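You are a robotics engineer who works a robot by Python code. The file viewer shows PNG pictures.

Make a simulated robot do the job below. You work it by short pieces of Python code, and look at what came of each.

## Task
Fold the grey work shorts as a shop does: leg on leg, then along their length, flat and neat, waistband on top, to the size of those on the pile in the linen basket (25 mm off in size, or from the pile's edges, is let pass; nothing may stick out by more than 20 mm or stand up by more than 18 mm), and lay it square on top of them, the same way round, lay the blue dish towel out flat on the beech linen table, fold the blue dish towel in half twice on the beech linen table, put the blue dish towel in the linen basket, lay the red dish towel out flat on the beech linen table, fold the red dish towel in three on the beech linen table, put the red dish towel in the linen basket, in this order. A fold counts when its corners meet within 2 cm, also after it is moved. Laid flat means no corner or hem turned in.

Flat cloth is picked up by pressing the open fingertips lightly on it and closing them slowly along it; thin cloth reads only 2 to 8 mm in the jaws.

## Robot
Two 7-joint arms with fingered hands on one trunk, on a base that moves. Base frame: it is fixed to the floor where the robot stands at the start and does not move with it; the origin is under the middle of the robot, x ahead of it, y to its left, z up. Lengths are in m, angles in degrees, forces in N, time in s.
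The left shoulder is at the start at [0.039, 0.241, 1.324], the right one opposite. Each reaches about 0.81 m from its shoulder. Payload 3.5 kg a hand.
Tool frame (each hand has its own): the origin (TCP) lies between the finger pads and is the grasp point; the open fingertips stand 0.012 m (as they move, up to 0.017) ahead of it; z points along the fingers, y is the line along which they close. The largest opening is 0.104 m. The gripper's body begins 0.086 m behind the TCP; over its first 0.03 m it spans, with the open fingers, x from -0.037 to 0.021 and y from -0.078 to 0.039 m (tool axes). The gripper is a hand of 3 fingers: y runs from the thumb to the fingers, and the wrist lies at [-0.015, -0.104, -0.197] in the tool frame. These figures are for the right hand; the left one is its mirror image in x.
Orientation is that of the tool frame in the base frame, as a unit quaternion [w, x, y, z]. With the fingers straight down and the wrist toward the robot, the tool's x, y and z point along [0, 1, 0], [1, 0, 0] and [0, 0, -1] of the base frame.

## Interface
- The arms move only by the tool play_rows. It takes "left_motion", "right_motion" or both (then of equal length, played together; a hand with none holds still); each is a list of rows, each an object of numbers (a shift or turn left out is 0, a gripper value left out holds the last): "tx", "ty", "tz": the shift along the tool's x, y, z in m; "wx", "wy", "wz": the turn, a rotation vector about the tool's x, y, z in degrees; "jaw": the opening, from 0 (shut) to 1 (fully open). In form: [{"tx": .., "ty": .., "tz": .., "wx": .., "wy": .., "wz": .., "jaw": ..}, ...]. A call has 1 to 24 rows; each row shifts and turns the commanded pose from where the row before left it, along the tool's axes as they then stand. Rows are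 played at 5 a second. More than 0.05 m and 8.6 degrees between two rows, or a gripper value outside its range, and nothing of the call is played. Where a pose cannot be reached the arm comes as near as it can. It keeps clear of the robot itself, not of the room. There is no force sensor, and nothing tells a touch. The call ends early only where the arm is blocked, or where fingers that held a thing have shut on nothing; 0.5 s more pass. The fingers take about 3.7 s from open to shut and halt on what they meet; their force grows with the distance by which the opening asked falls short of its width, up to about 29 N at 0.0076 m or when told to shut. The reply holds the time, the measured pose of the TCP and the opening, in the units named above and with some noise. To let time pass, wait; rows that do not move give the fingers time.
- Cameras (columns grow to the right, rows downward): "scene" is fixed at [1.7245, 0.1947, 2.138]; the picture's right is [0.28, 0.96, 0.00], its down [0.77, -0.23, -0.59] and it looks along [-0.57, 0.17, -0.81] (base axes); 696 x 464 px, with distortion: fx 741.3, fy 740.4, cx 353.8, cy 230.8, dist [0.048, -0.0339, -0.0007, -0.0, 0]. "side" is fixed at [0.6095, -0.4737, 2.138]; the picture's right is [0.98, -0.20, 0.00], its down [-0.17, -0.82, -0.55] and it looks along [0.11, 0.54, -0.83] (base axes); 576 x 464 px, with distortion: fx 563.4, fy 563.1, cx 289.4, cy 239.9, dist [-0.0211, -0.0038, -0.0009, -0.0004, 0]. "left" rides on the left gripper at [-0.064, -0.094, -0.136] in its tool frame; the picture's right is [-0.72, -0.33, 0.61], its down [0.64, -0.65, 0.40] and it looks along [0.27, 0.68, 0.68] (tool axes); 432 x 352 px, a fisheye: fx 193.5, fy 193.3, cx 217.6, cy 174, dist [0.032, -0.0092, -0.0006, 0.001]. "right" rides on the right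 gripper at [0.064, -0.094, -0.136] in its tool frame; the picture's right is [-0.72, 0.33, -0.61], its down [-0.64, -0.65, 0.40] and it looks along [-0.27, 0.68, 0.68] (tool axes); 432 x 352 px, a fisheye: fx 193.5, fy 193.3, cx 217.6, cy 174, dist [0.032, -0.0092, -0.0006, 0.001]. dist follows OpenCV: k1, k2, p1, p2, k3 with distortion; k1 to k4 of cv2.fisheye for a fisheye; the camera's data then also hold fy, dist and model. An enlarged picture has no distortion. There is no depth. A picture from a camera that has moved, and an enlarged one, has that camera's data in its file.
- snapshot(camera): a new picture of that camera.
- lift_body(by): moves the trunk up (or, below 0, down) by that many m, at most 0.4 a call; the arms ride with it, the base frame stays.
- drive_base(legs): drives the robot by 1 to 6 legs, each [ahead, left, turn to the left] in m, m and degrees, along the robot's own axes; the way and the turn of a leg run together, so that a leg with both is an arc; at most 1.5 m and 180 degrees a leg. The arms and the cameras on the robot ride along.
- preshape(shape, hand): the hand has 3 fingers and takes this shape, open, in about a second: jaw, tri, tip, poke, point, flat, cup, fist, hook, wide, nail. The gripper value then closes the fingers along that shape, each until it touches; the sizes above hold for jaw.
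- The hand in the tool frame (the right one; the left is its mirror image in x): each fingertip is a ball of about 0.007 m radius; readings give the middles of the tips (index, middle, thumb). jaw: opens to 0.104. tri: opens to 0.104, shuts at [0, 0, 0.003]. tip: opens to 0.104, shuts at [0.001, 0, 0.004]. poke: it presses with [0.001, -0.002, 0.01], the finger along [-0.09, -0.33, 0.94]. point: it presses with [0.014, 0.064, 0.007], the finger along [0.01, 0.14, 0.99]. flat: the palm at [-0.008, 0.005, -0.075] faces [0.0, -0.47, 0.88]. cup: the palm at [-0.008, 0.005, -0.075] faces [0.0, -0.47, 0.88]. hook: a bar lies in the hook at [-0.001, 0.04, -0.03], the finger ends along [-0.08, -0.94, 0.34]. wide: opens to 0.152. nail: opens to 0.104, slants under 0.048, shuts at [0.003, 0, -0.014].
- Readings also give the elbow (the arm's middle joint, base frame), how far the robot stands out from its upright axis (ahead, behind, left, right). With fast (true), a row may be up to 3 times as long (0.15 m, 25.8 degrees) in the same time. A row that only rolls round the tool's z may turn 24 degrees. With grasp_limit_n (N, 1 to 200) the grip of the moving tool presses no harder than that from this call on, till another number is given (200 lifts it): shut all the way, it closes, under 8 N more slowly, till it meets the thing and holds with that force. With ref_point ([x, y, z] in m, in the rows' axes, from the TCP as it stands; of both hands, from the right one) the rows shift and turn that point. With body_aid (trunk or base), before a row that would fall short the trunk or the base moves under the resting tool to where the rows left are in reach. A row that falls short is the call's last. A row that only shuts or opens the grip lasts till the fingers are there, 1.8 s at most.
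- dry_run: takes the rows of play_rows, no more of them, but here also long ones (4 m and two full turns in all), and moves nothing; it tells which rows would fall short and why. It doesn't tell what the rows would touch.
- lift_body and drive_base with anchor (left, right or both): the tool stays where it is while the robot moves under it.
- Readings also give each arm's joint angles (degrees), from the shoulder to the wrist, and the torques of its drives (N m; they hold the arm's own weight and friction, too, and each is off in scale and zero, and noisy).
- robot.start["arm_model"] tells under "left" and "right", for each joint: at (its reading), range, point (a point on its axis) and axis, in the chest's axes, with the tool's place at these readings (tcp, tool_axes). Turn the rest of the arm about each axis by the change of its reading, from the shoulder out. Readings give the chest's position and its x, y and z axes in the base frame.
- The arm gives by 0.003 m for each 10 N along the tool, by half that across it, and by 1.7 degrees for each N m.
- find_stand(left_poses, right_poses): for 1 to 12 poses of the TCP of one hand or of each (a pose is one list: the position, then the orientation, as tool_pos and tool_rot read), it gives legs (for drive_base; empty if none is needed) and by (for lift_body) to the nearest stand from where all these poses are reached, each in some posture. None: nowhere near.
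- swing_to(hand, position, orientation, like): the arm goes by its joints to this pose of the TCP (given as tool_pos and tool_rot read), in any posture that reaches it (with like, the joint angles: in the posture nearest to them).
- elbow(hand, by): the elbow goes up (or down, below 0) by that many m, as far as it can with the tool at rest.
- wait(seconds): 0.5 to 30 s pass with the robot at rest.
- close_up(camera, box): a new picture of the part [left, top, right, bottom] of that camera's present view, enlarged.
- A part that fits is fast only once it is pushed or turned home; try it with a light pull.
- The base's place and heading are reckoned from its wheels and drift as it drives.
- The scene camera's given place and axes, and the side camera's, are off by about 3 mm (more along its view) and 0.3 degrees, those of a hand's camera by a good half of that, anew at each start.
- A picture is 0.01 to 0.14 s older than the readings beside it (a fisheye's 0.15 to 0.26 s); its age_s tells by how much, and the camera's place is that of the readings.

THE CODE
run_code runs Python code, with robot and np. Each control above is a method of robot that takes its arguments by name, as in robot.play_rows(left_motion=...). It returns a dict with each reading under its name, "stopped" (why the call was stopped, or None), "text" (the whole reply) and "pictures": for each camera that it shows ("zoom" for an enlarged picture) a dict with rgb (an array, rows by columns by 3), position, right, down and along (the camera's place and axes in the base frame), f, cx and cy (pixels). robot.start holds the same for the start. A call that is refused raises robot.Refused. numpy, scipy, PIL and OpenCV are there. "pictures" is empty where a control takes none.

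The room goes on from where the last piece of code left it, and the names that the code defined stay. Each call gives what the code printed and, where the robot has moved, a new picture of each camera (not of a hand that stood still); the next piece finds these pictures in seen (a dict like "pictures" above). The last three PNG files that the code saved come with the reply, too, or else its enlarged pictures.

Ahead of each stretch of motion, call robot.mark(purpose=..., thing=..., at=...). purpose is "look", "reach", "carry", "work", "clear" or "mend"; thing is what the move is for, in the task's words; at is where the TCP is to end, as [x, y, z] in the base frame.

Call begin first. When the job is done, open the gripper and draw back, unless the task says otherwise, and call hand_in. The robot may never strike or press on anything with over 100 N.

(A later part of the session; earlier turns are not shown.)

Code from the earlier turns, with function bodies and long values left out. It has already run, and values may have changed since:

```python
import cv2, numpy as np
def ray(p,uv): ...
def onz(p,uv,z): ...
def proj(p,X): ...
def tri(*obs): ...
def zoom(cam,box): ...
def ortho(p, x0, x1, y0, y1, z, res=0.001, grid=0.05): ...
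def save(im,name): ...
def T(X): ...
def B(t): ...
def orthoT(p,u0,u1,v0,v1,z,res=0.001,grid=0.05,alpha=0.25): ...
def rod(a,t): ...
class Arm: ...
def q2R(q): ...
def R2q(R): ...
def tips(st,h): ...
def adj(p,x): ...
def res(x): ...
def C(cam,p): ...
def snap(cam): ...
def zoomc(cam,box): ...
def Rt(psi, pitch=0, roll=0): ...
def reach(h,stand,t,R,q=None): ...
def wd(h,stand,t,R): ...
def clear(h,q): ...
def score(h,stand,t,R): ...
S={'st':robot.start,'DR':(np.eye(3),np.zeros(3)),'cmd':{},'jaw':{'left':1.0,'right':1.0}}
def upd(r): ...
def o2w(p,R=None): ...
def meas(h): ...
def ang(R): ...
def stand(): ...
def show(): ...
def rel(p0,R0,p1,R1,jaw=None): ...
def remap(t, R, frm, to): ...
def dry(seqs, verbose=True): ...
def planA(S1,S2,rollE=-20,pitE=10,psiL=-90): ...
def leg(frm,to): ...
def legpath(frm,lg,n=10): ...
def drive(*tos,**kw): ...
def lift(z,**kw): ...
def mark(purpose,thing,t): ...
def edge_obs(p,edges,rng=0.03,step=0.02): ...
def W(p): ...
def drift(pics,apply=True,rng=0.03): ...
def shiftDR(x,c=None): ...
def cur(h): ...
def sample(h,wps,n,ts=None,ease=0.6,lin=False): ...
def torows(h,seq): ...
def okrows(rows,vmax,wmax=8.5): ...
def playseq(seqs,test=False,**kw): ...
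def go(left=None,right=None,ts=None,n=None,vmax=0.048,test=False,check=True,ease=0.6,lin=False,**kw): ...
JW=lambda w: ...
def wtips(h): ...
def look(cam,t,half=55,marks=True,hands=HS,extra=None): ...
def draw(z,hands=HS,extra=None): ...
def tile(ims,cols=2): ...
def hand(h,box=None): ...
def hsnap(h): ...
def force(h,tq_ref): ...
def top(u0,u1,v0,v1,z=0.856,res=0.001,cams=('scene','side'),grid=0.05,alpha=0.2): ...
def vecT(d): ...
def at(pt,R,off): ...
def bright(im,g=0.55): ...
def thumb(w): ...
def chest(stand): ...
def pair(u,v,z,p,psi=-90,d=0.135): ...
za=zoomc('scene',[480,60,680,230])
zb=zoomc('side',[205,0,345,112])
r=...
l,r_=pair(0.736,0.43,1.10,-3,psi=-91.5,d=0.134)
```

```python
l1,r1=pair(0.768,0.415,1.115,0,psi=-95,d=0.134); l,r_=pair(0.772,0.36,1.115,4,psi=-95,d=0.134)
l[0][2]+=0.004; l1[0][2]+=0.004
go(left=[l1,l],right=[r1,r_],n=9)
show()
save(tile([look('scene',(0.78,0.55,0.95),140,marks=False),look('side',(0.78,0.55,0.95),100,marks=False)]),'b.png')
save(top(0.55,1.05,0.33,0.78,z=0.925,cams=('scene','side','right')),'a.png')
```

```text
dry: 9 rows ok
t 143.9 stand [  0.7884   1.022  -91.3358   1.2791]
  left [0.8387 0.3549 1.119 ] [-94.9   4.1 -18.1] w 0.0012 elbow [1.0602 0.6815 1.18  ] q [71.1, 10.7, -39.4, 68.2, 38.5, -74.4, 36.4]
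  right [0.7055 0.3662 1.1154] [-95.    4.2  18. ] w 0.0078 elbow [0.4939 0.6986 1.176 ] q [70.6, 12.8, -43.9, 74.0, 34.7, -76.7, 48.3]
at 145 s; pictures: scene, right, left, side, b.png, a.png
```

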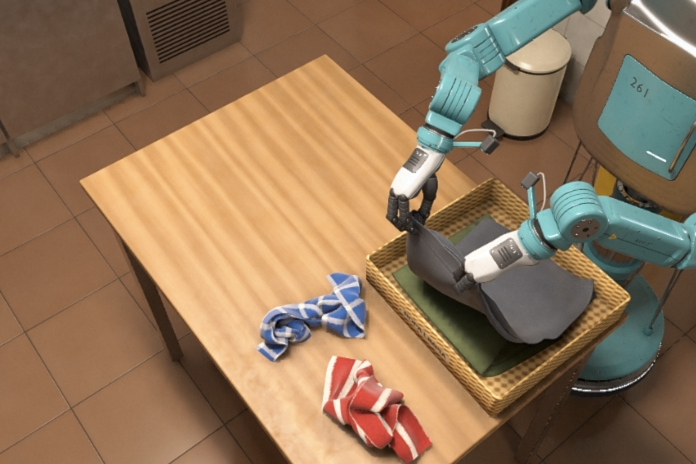

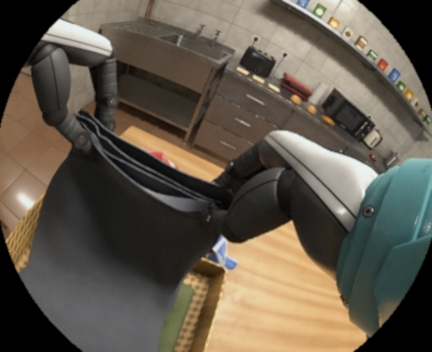

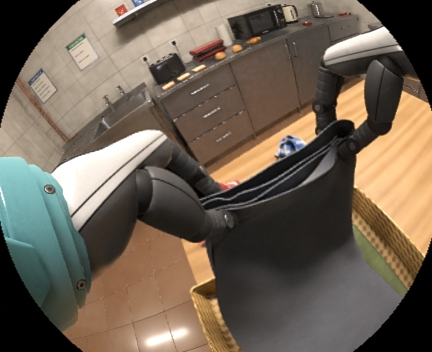

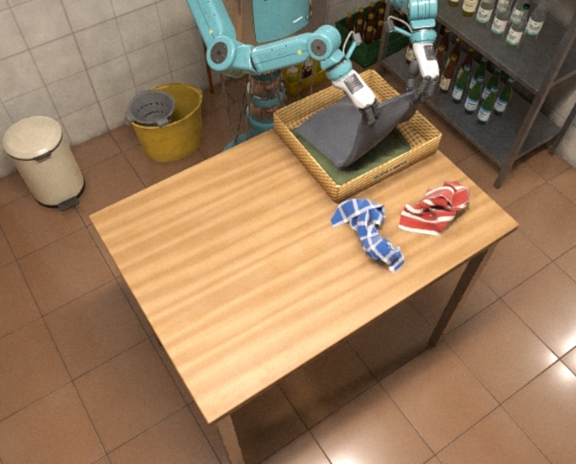

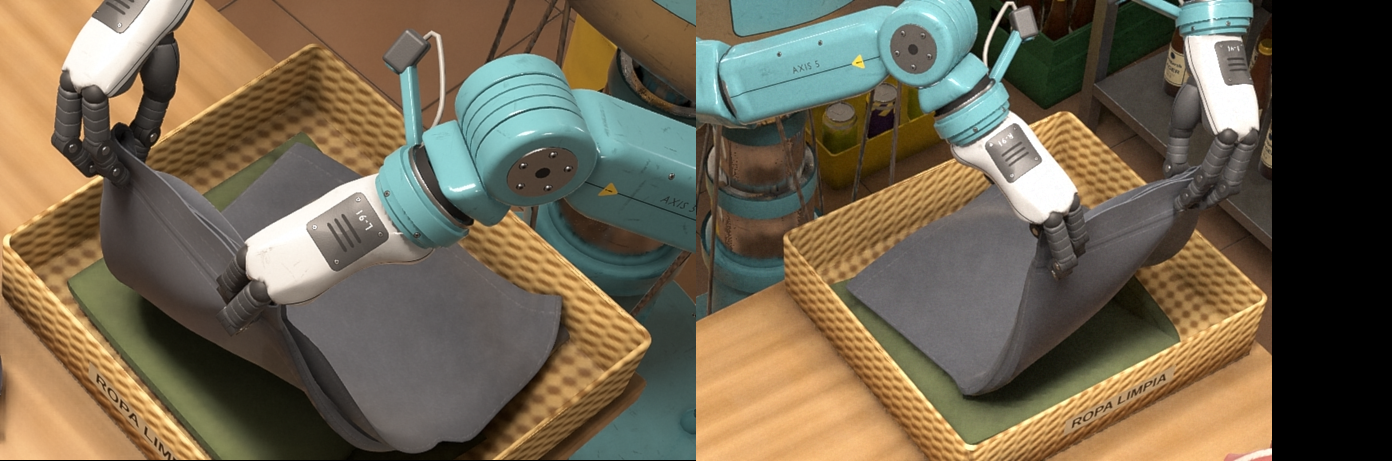

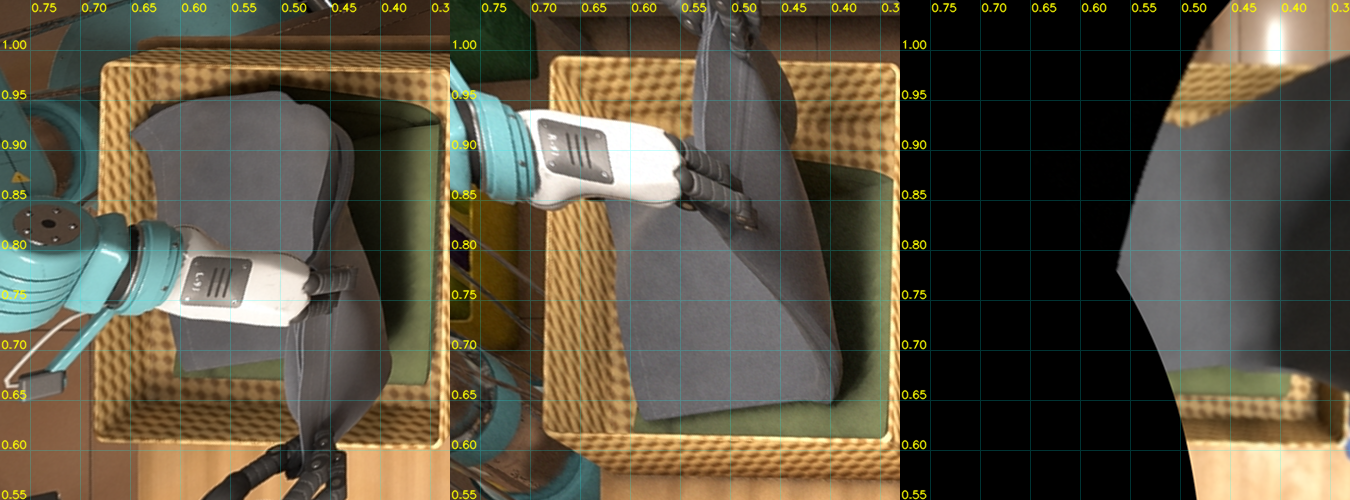

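```python
za,zb=S['zscene'],S['zside']
X,e=tri((za,(301,143)),(zb,(150,281))); print('inner hem',T(X),e)
print('crotch side',T(onz(zb,(272,394),0.875)))
for z in (0.87,0.89,0.91): print(z,T(onz(za,[(560,296),(557,345),(470,440)],z)))
PILE=np.array([(0.647,0.645),(0.838,0.637),(0.84,0.60),(0.858,0.565),(0.935,0.565),(0.953,0.547),(0.935,0.40),(0.915,0.366),(0.638,0.379),(0.647,0.645)])
def overlay(im,u1,v1,res,n,poly=PILE,col=(255,60,60)):
    Ww=im.shape[1]//n; im=np.ascontiguousarray(im)
    for i in range(n): cv2.polylines(im,[np.array([((v1-v)/res+i*Ww,(u1-u)/res) for u,v in poly],np.int32)],False,col,1,cv2.LINE_AA)
    return im
def topb(z=0.875,cams=('scene','side'),g=0.75):
    return overlay(bright(top(0.58,1.02,0.30,0.72,z=z,res=0.0007,cams=cams,alpha=0.12),g),1.02,0.72,0.0007,len(cams))
save(topb(),'a.png')
```

```text
inner hem [0.6612 0.6284 0.8793] [0.0011, 0.0011]
crotch side [0.6792 0.4312 0.875 ]
0.87 [[0.9024 0.6888 0.87  ]
 [0.932  0.6509 0.87  ]
 [0.9473 0.5318 0.87  ]]
0.89 [[0.9077 0.6748 0.89  ]
 [0.9368 0.6376 0.89  ]
 [0.9519 0.5203 0.89  ]]
0.91 [[0.913  0.6609 0.91  ]
 [0.9417 0.6242 0.91  ]
 [0.9565 0.5089 0.91  ]]
at 145 s; pictures: a.png
```

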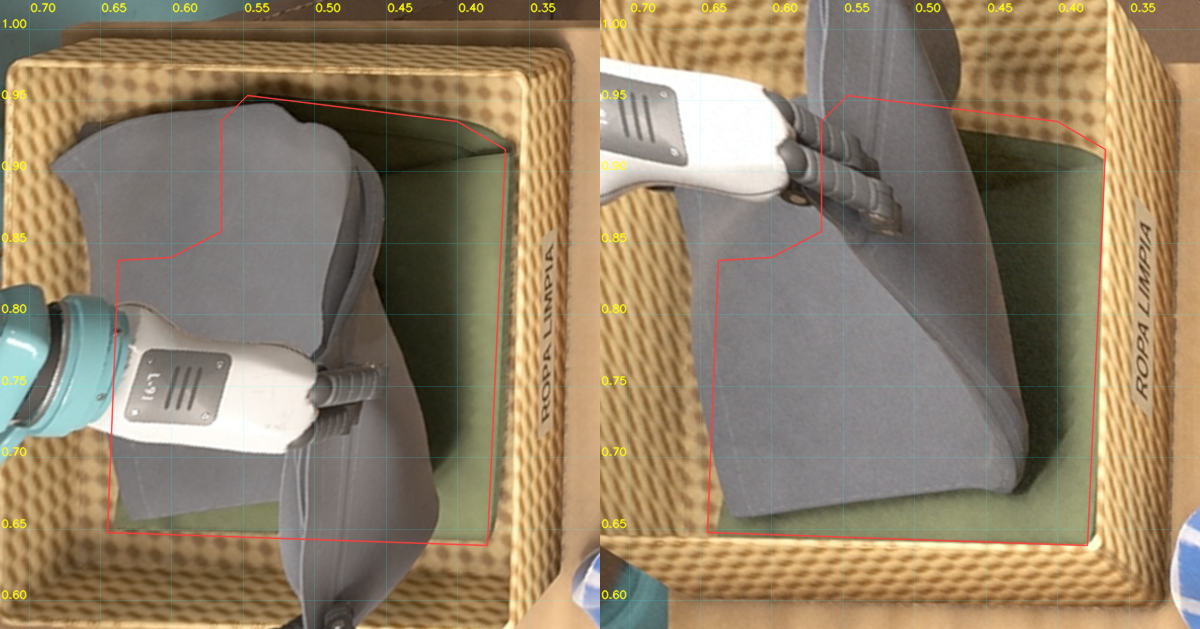

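```python
l1,r1=pair(0.735,0.335,1.125,9,psi=-94,d=0.134); l,r_=pair(0.715,0.295,1.13,16,psi=-93,d=0.134)
l[0][2]+=0.006; l1[0][2]+=0.006
print(wd('left',stand(),*l),wd('right',stand(),*r_))
go(left=[l1,l],right=[r1,r_],n=9)
show()
save(tile([look('scene',(0.78,0.50,0.95),140,marks=False),look('side',(0.78,0.50,0.95),100,marks=False)]),'b.png')
save(topb(),'a.png')
```

```text
0.5530680413428136 0.5259584106030317
dry: 9 rows ok
t 147.0 stand [  0.7884   1.022  -91.3358   1.2791]
  left [0.7812 0.2917 1.1373] [-93.1  16.  -18.1] w 0.0004 elbow [0.9989 0.6734 1.21  ] q [77.4, -0.7, -41.8, 48.2, 29.1, -55.4, 36.3]
  right [0.6487 0.298  1.131 ] [-92.8  16.2  17.8] w 0.0078 elbow [0.4805 0.6974 1.187 ] q [72.4, 15.1, -41.1, 62.0, 35.6, -58.5, 34.5]
at 148 s; pictures: scene, right, left, side, b.png, a.png
```

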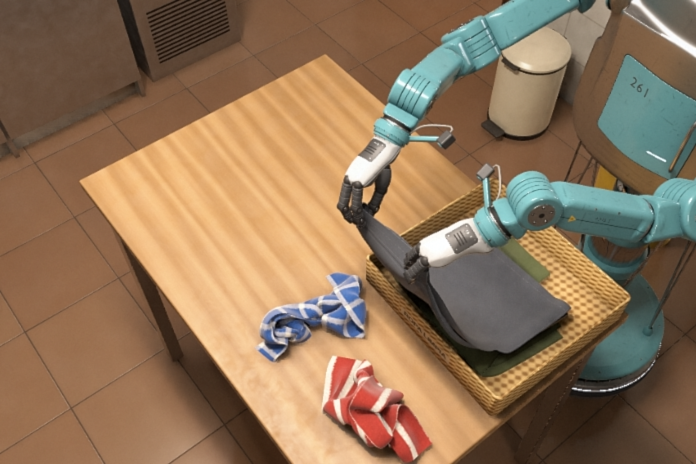

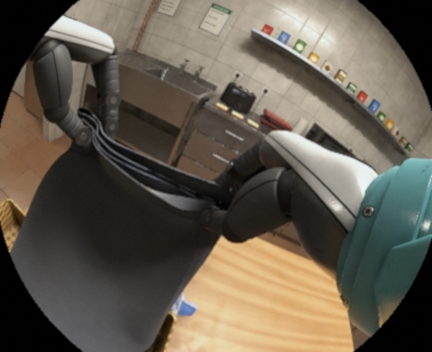

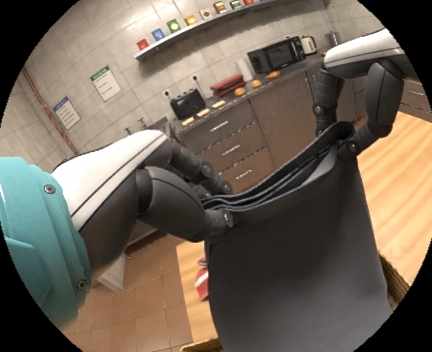

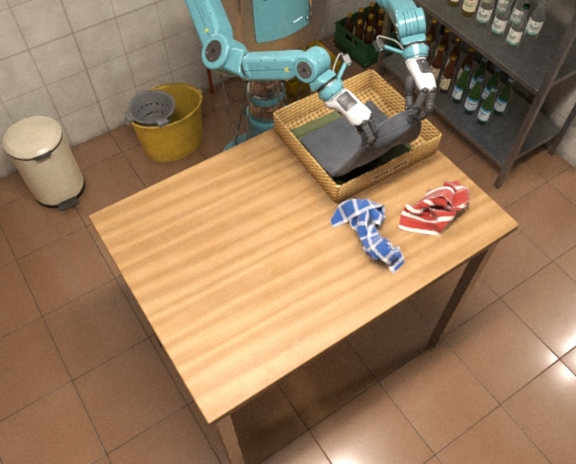

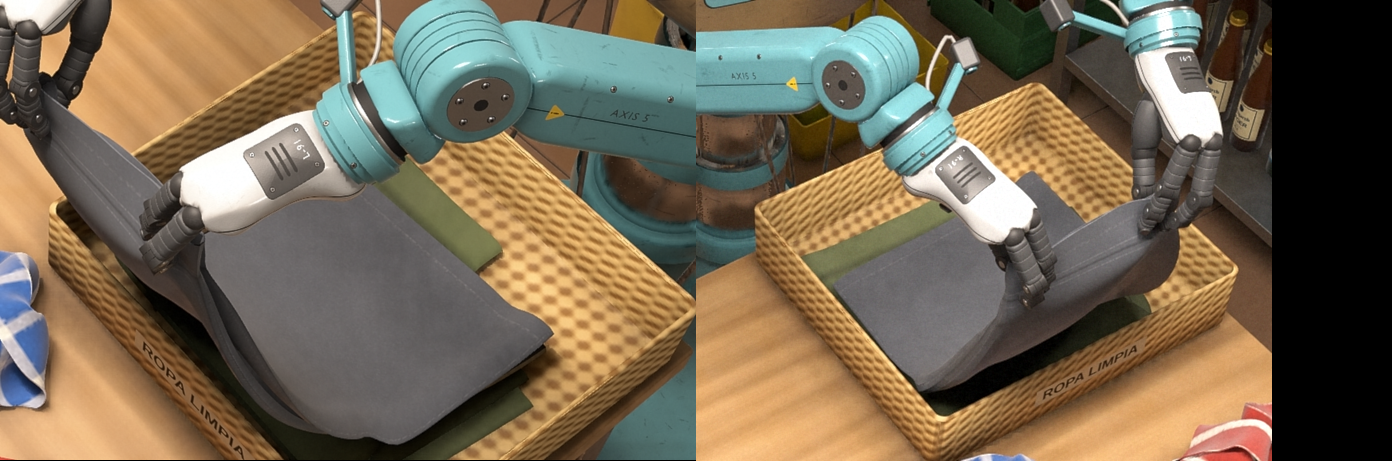

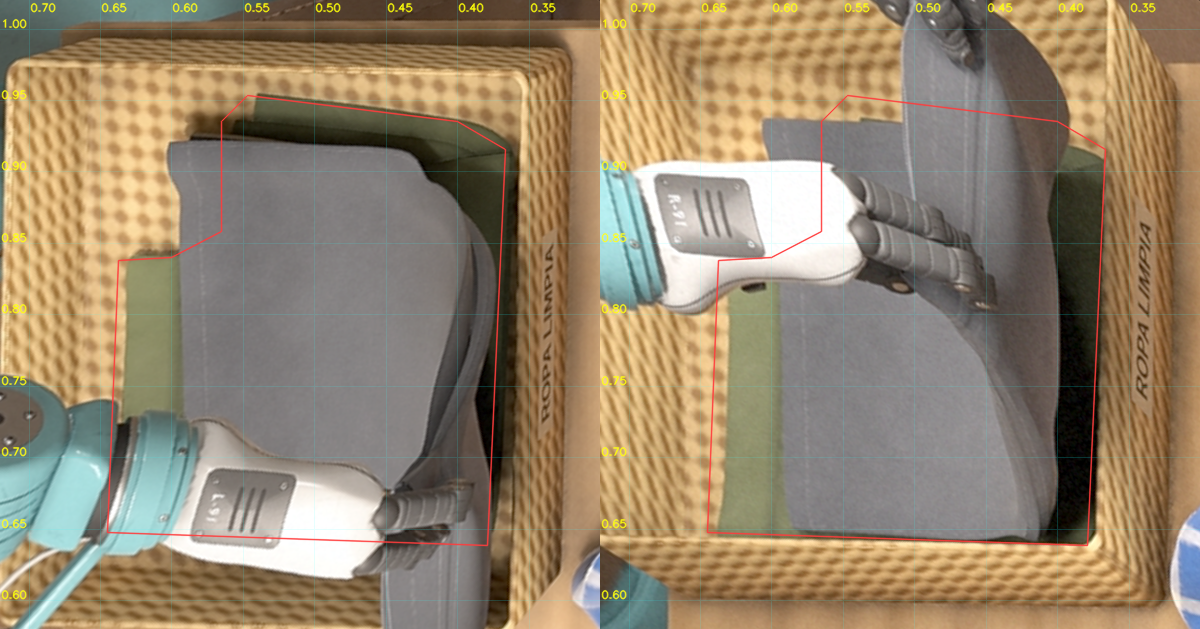

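```python
l,r_=pair(0.752,0.298,1.138,17,psi=-95,d=0.133)
l[0][2]+=0.016
print(wd('left',stand(),*l),wd('right',stand(),*r_))
go(left=[l],right=[r_],n=6)
show()
save(topb(),'a.png')
```

```text
0.5423953545728208 0.5205898728972737
dry: 6 rows ok
t 149.2 stand [  0.7884   1.022  -91.3358   1.2791]
  left [0.8179 0.292  1.1547] [-94.8  17.1 -18.2] w 0.0 elbow [1.0287 0.6724 1.206 ] q [76.5, 4.9, -39.5, 54.2, 33.5, -57.7, 31.5]
  right [0.6866 0.3042 1.1391] [-94.9  16.7  17.9] w 0.0078 elbow [0.4984 0.6936 1.189 ] q [73.2, 12.0, -44.1, 64.4, 29.9, -60.9, 43.1]
at 150 s; pictures: scene, right, left, side, a.png
```

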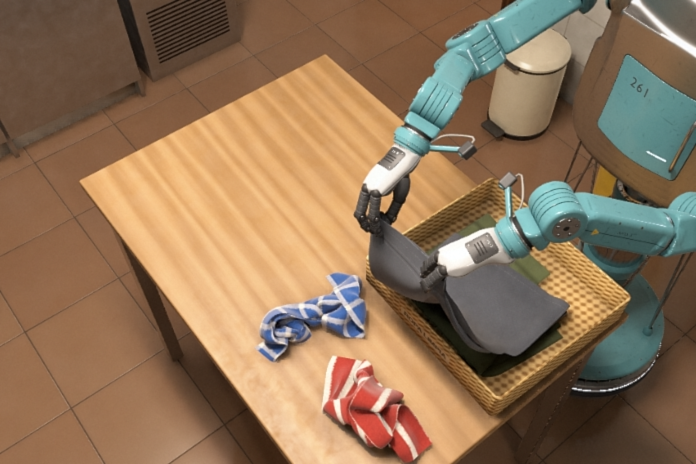

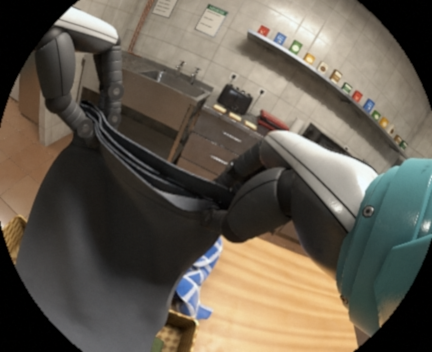

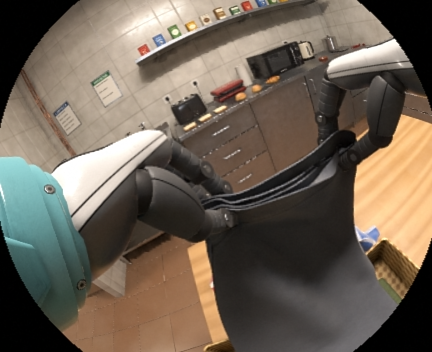

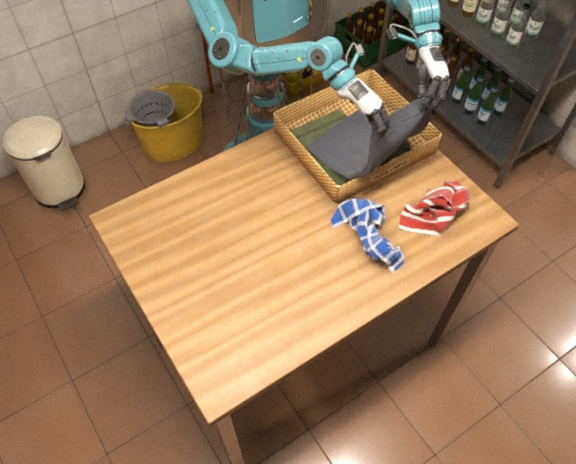

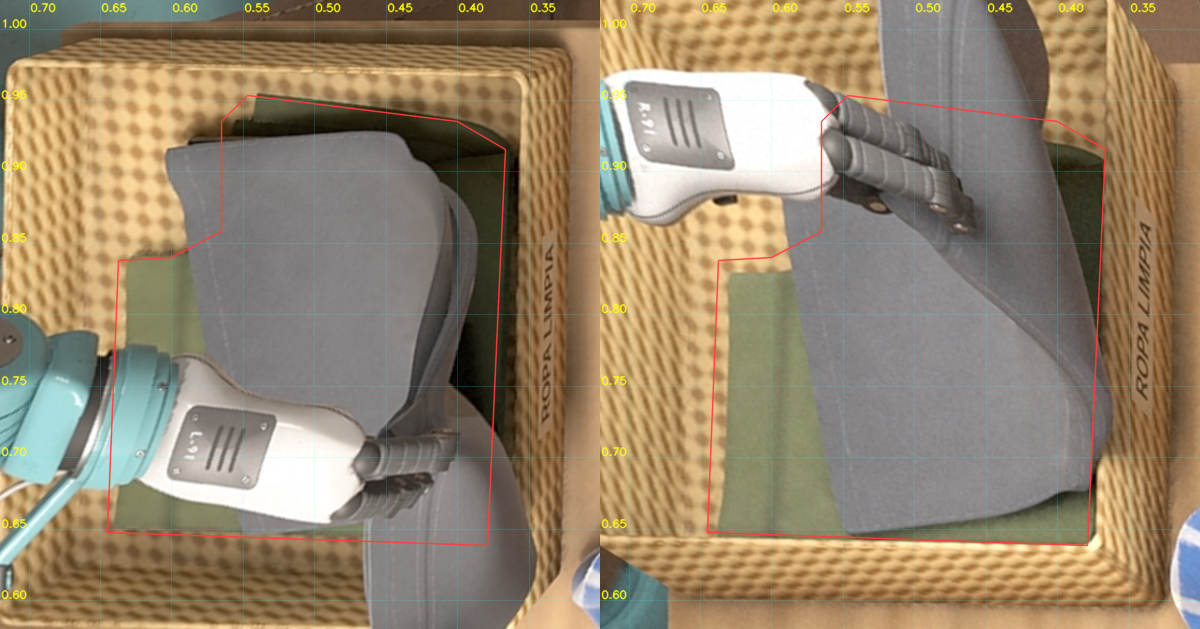

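```python
ims=[bright(zoom('left',b)['rgb']) for b in ([175,165,285,265],[300,90,400,200])]+[bright(zoom('right',b)['rgb']) for b in ([45,85,145,185],)]
save(tile([cv2.resize(i,None,fx=1.3,fy=1.3) for i in ims]+[bright(look('side',(0.76,0.30,1.13),45),0.7)],2),'b.png')
print(S['st']['left_fingertips'],S['st']['right_fingertips'])
```

```text
[[-0.011, 0.0032, 0.0036], [0.0108, 0.0049, 0.0028], [-0.0013, -0.0094, 0.0029]] [[0.0053, 0.0094, 0.0045], [-0.0119, 0.0107, 0.0025], [-0.0018, -0.0072, 0.0003]]
at 150 s; pictures: b.png
```

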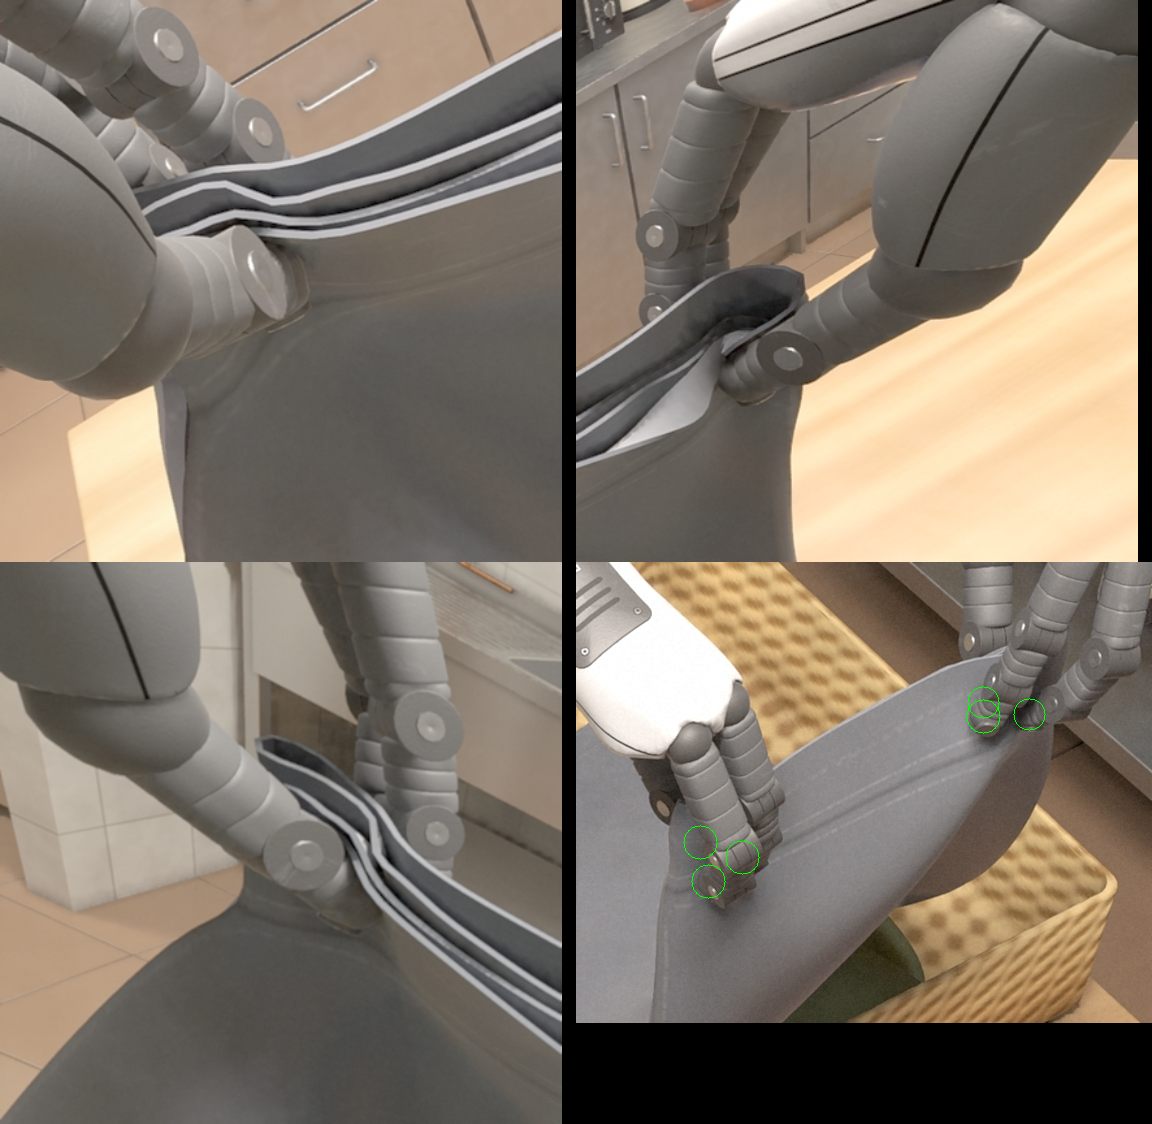

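```python
mark('mend','grey work shorts',(0.705,0.48,1.26))
l1,r1=pair(0.755,0.385,1.195,14,psi=-96,d=0.133); l,r_=pair(0.775,0.475,1.262,12,psi=-98,d=0.133)
l[0][2]+=0.010; l1[0][2]+=0.013
go(left=[l1,l],right=[r1,r_],n=11)
show()
save(topb(),'a.png')
save(tile([look('scene',(0.78,0.52,0.95),140,marks=False),look('side',(0.78,0.52,0.95),100,marks=False)]),'b.png')
```

```text
dry: 11 rows ok
t 152.7 stand [  0.7884   1.022  -91.3358   1.2799]
  left [0.8409 0.4655 1.272 ] [-98.2  12.  -17.9] w 0.0 elbow [1.0933 0.6781 1.214 ] q [77.1, 16.8, -33.9, 101.3, 43.5, -98.0, 48.6]
  right [0.7096 0.4844 1.2619] [-97.8  12.2  18. ] w 0.0078 elbow [0.472  0.6921 1.214 ] q [77.4, 16.6, -39.4, 108.3, 35.2, -106.1, 63.8]
at 154 s; pictures: scene, right, left, side, a.png, b.png
```

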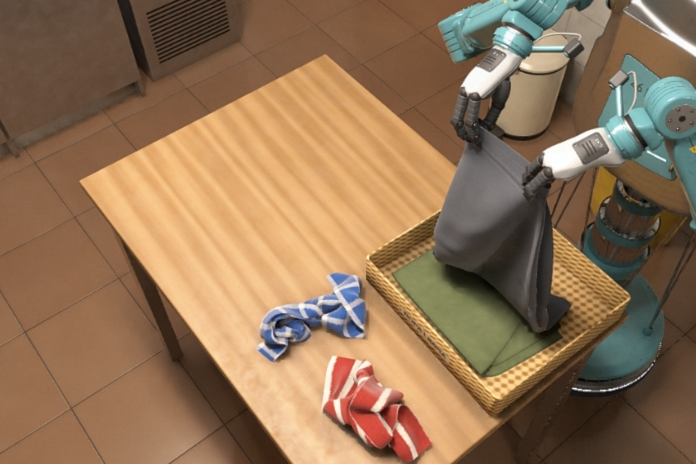

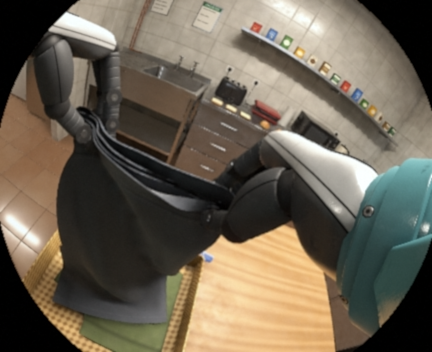

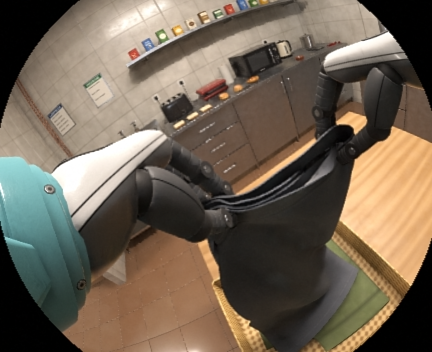

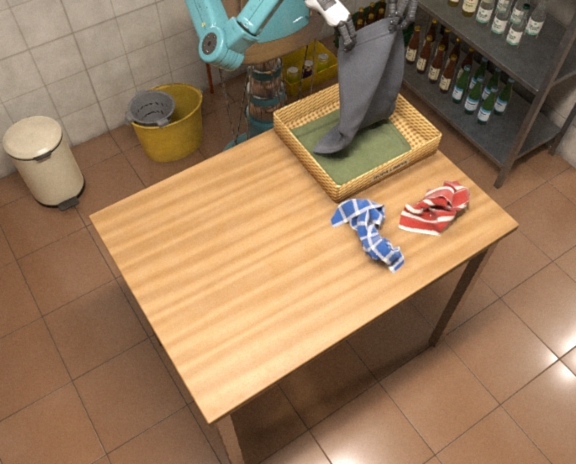

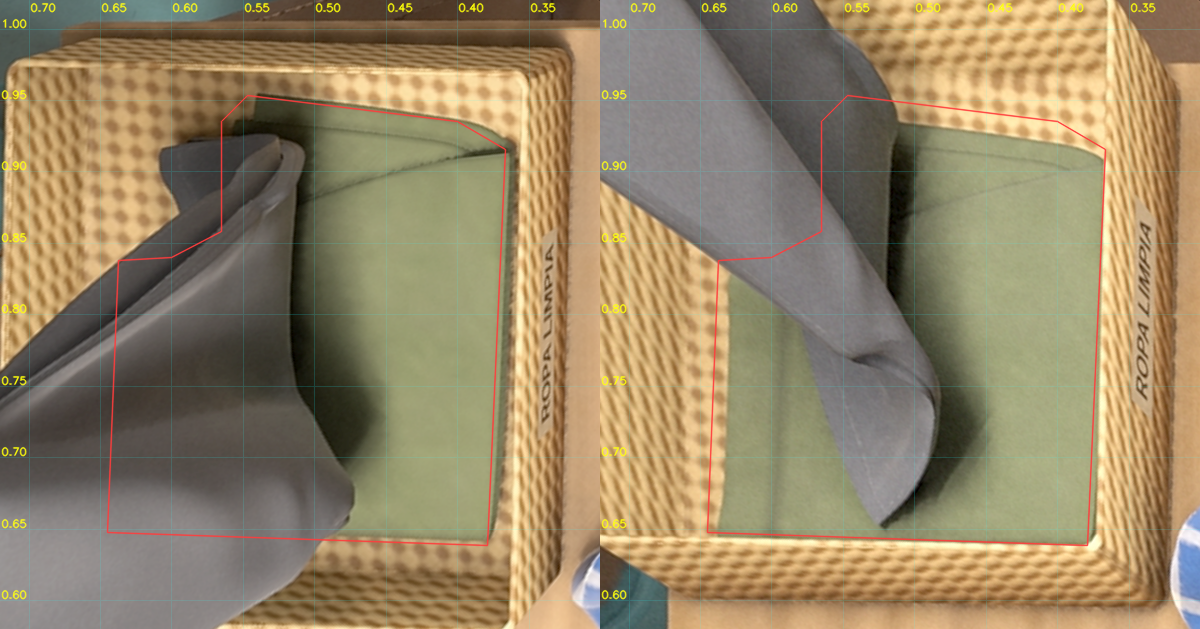

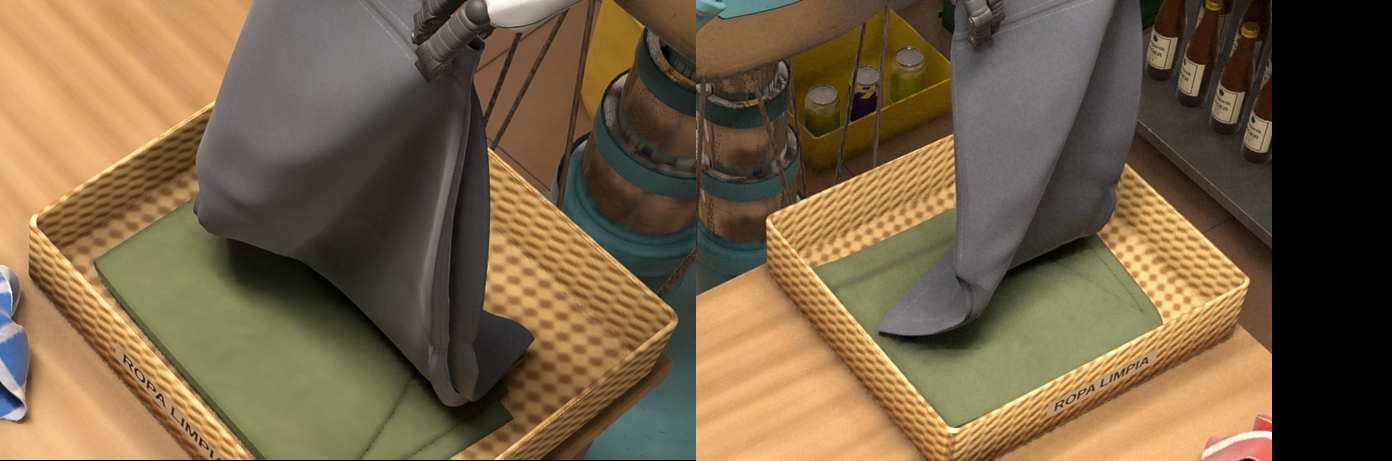

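```python
l,r_=pair(0.83,0.495,1.305,20,psi=-105,d=0.133)
l[0][2]+=0.012
go(left=[l],right=[r_],n=8)
show()
save(topb(cams=('scene','side','right')),'a.png')
save(tile([look('scene',(0.78,0.52,0.95),140,marks=False),look('side',(0.78,0.52,0.95),100,marks=False)]),'b.png')
```

```text
dry: 8 rows ok
t 155.7 stand [  0.7884   1.022  -91.3358   1.2791]
  left [0.8942 0.4781 1.317 ] [-105.1   20.2  -17.9] w 0.0 elbow [1.137  0.6909 1.216 ] q [76.3, 24.7, -24.8, 106.4, 52.5, -94.7, 38.5]
  right [0.7674 0.5132 1.3053] [-104.8   19.9   18.2] w 0.0078 elbow [0.5005 0.6798 1.289 ] q [93.6, 12.1, -56.0, 109.4, 35.3, -111.0, 84.3]
at 156 s; pictures: scene, right, left, side, a.png, b.png
```

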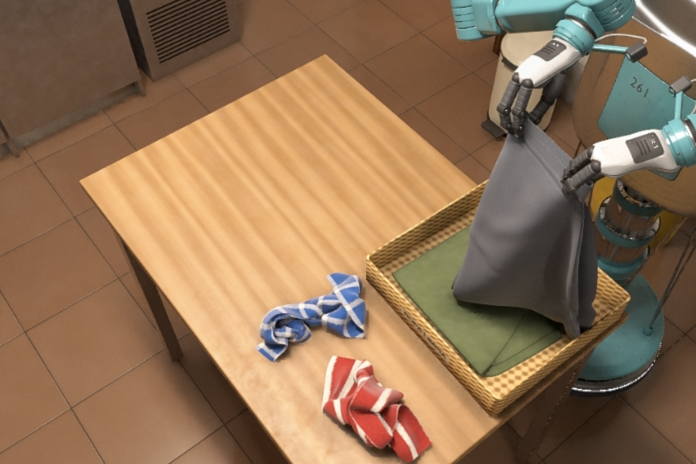

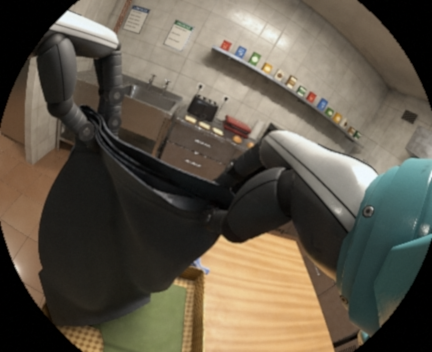

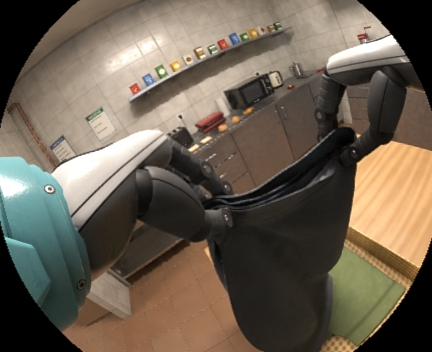

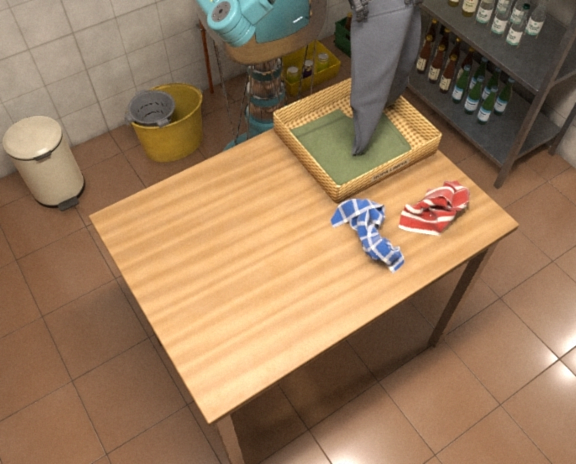

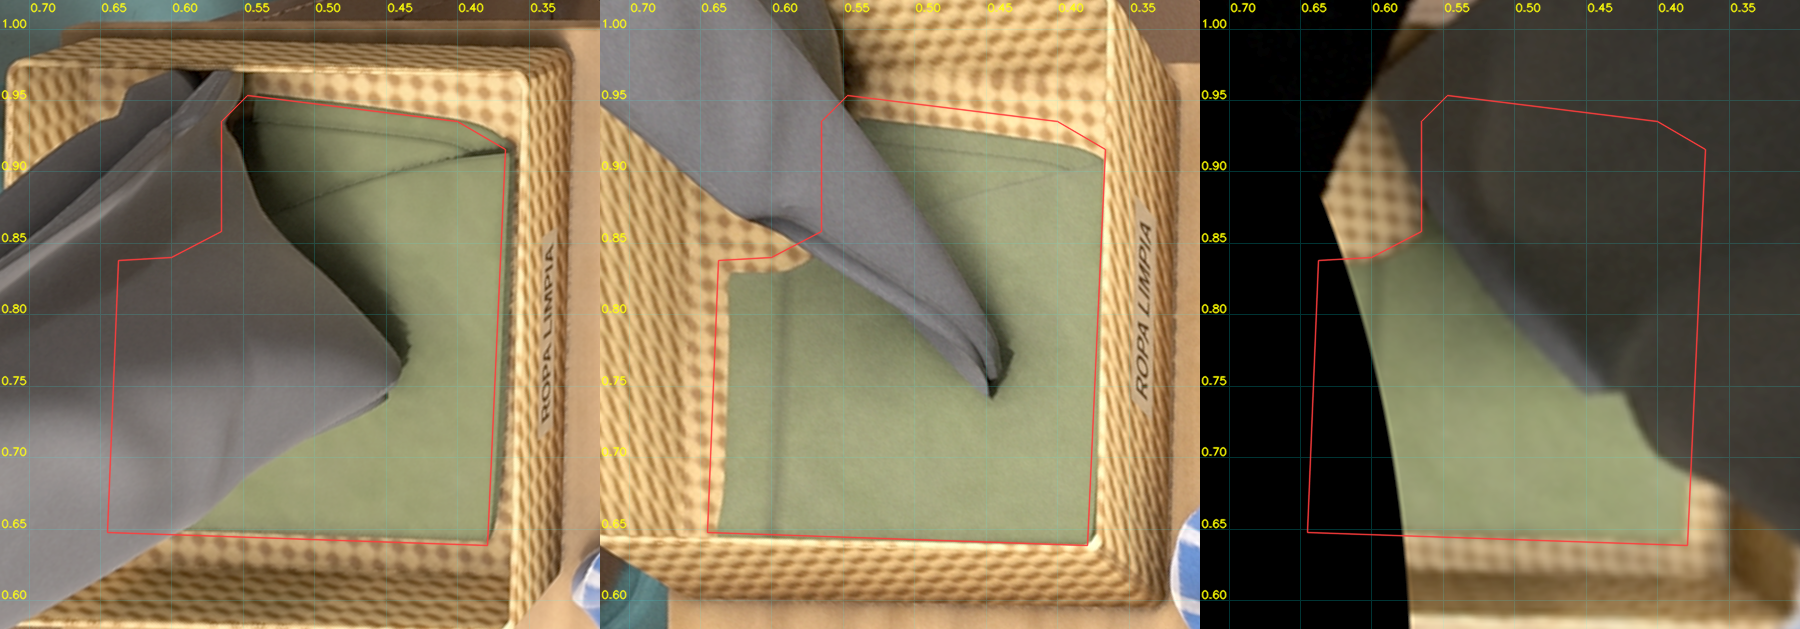

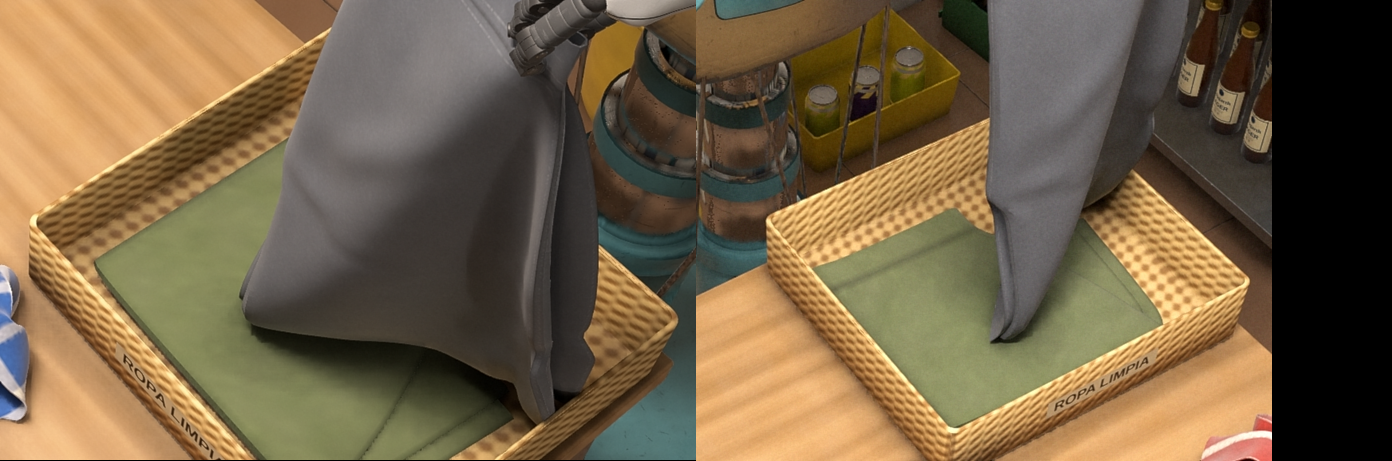

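```python
l1,r1=pair(0.79,0.555,1.325,27,psi=-108,d=0.133); l,r_=pair(0.738,0.592,1.322,28,psi=-110,d=0.133)
l[0][2]+=-0.002; r_[0][2]+=0.006; r1[0][2]+=0.006
ok=go(left=[l1,l],right=[r1,r_],n=9,test=True)
if ok:
    go(left=[l1,l],right=[r1,r_],n=9,check=False)
    show()
    save(topb(cams=('scene','side','right')),'a.png')
    save(tile([look('scene',(0.78,0.55,0.95),140,marks=False),look('side',(0.78,0.55,0.95),100,marks=False)]),'b.png')
```

```text
dry: 9 rows ok
t 158.7 stand [  0.7884   1.022  -91.3358   1.28  ]
  left [0.8006 0.5703 1.3202] [-109.8   28.2  -18.4] w 0.0 elbow [1.094 0.68  1.205] q [75.2, 16.7, -31.6, 126.6, 44.3, -99.2, 54.1]
  right [0.6764 0.6155 1.3278] [-110.    28.    18.1] w 0.0078 elbow [0.3945 0.7518 1.4069] q [121.7, 34.5, -73.6, 137.9, 61.9, -110.4, 112.7]
at 160 s; pictures: scene, right, left, side, a.png, b.png
```

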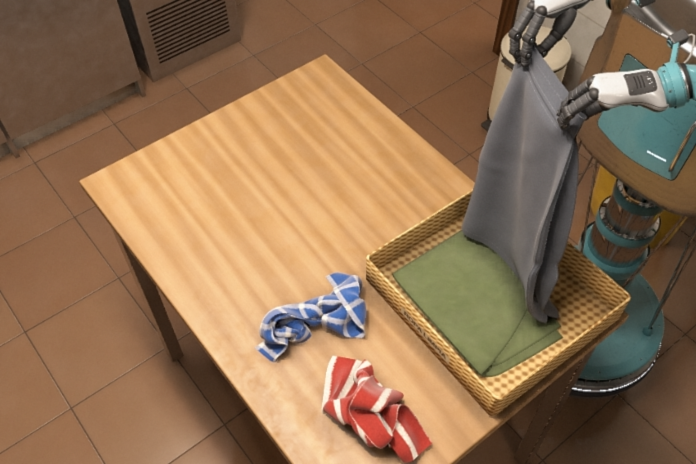

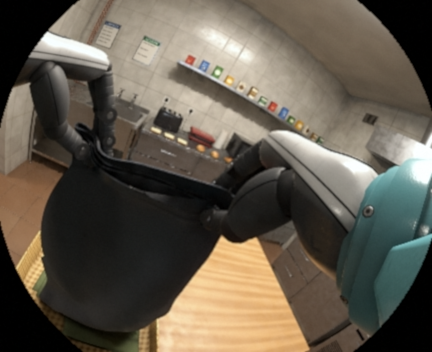

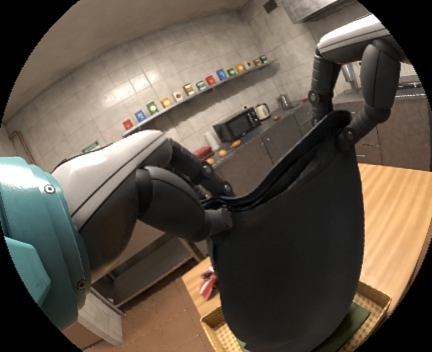

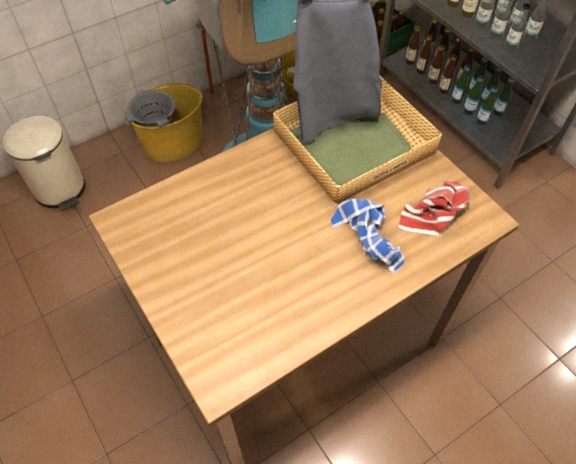

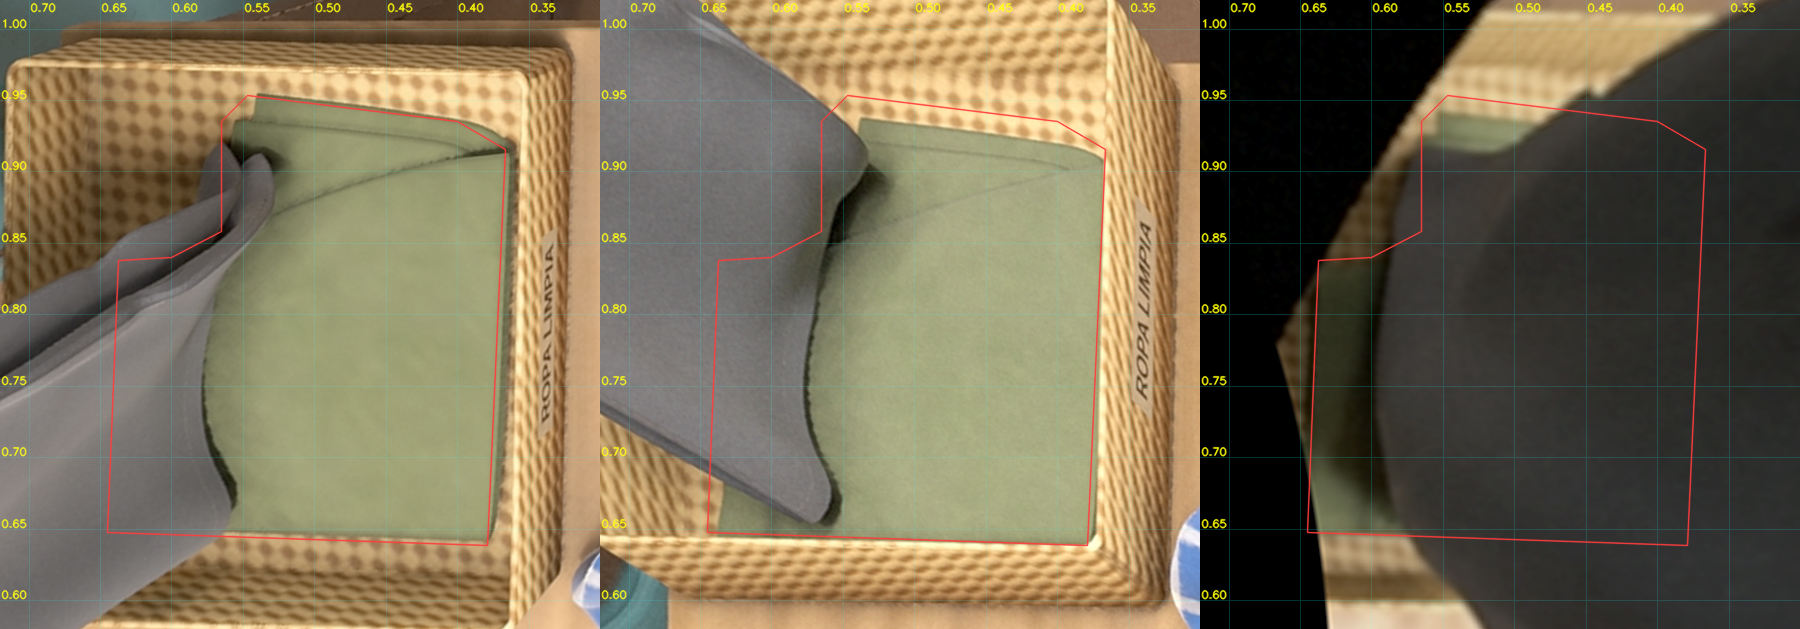

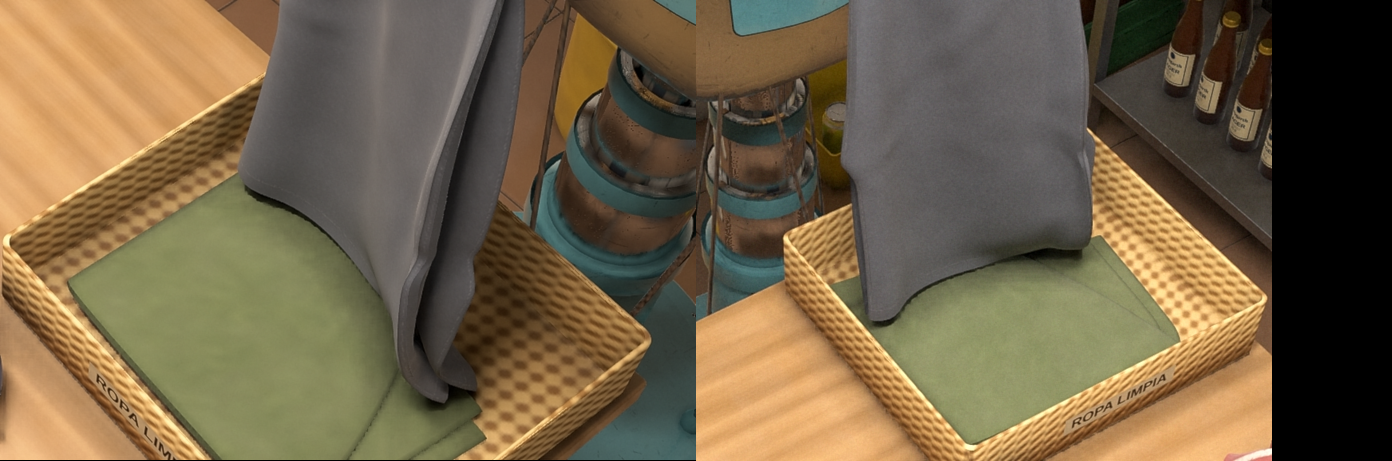

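```python
mark('work','grey work shorts',(0.69,0.48,1.26))
ws=[pair(0.774,0.598,1.322,28,psi=-109,d=0.133),pair(0.770,0.54,1.298,22,psi=-105,d=0.133),pair(0.762,0.48,1.255,16,psi=-101,d=0.133)]
for w,dz in zip(ws,(0.0,0.003,0.005)): w[0][0][2]+=dz
go(left=[w[0] for w in ws],right=[w[1] for w in ws],ts=[5,10,15],n=15,ease=0.3)
show()
save(topb(cams=('scene','side','right')),'a.png')
save(tile([look('scene',(0.78,0.55,0.95),140,marks=False),look('side',(0.78,0.55,0.95),100,marks=False)]),'b.png')
```

```text
dry: 15 rows ok
t 164.1 stand [  0.7884   1.022  -91.3358   1.2797]
  left [0.8275 0.4686 1.2601] [-101.2   16.1  -17.9] w 0.0 elbow [1.0951 0.6828 1.196 ] q [73.5, 17.3, -34.6, 105.1, 41.6, -93.4, 47.3]
  right [0.6976 0.4931 1.2557] [-101.2   16.3   17.8] w 0.0078 elbow [0.3881 0.7382 1.37  ] q [115.0, 36.0, -89.3, 114.9, 56.8, -78.1, 97.0]
at 165 s; pictures: scene, right, left, side, a.png, b.png
```

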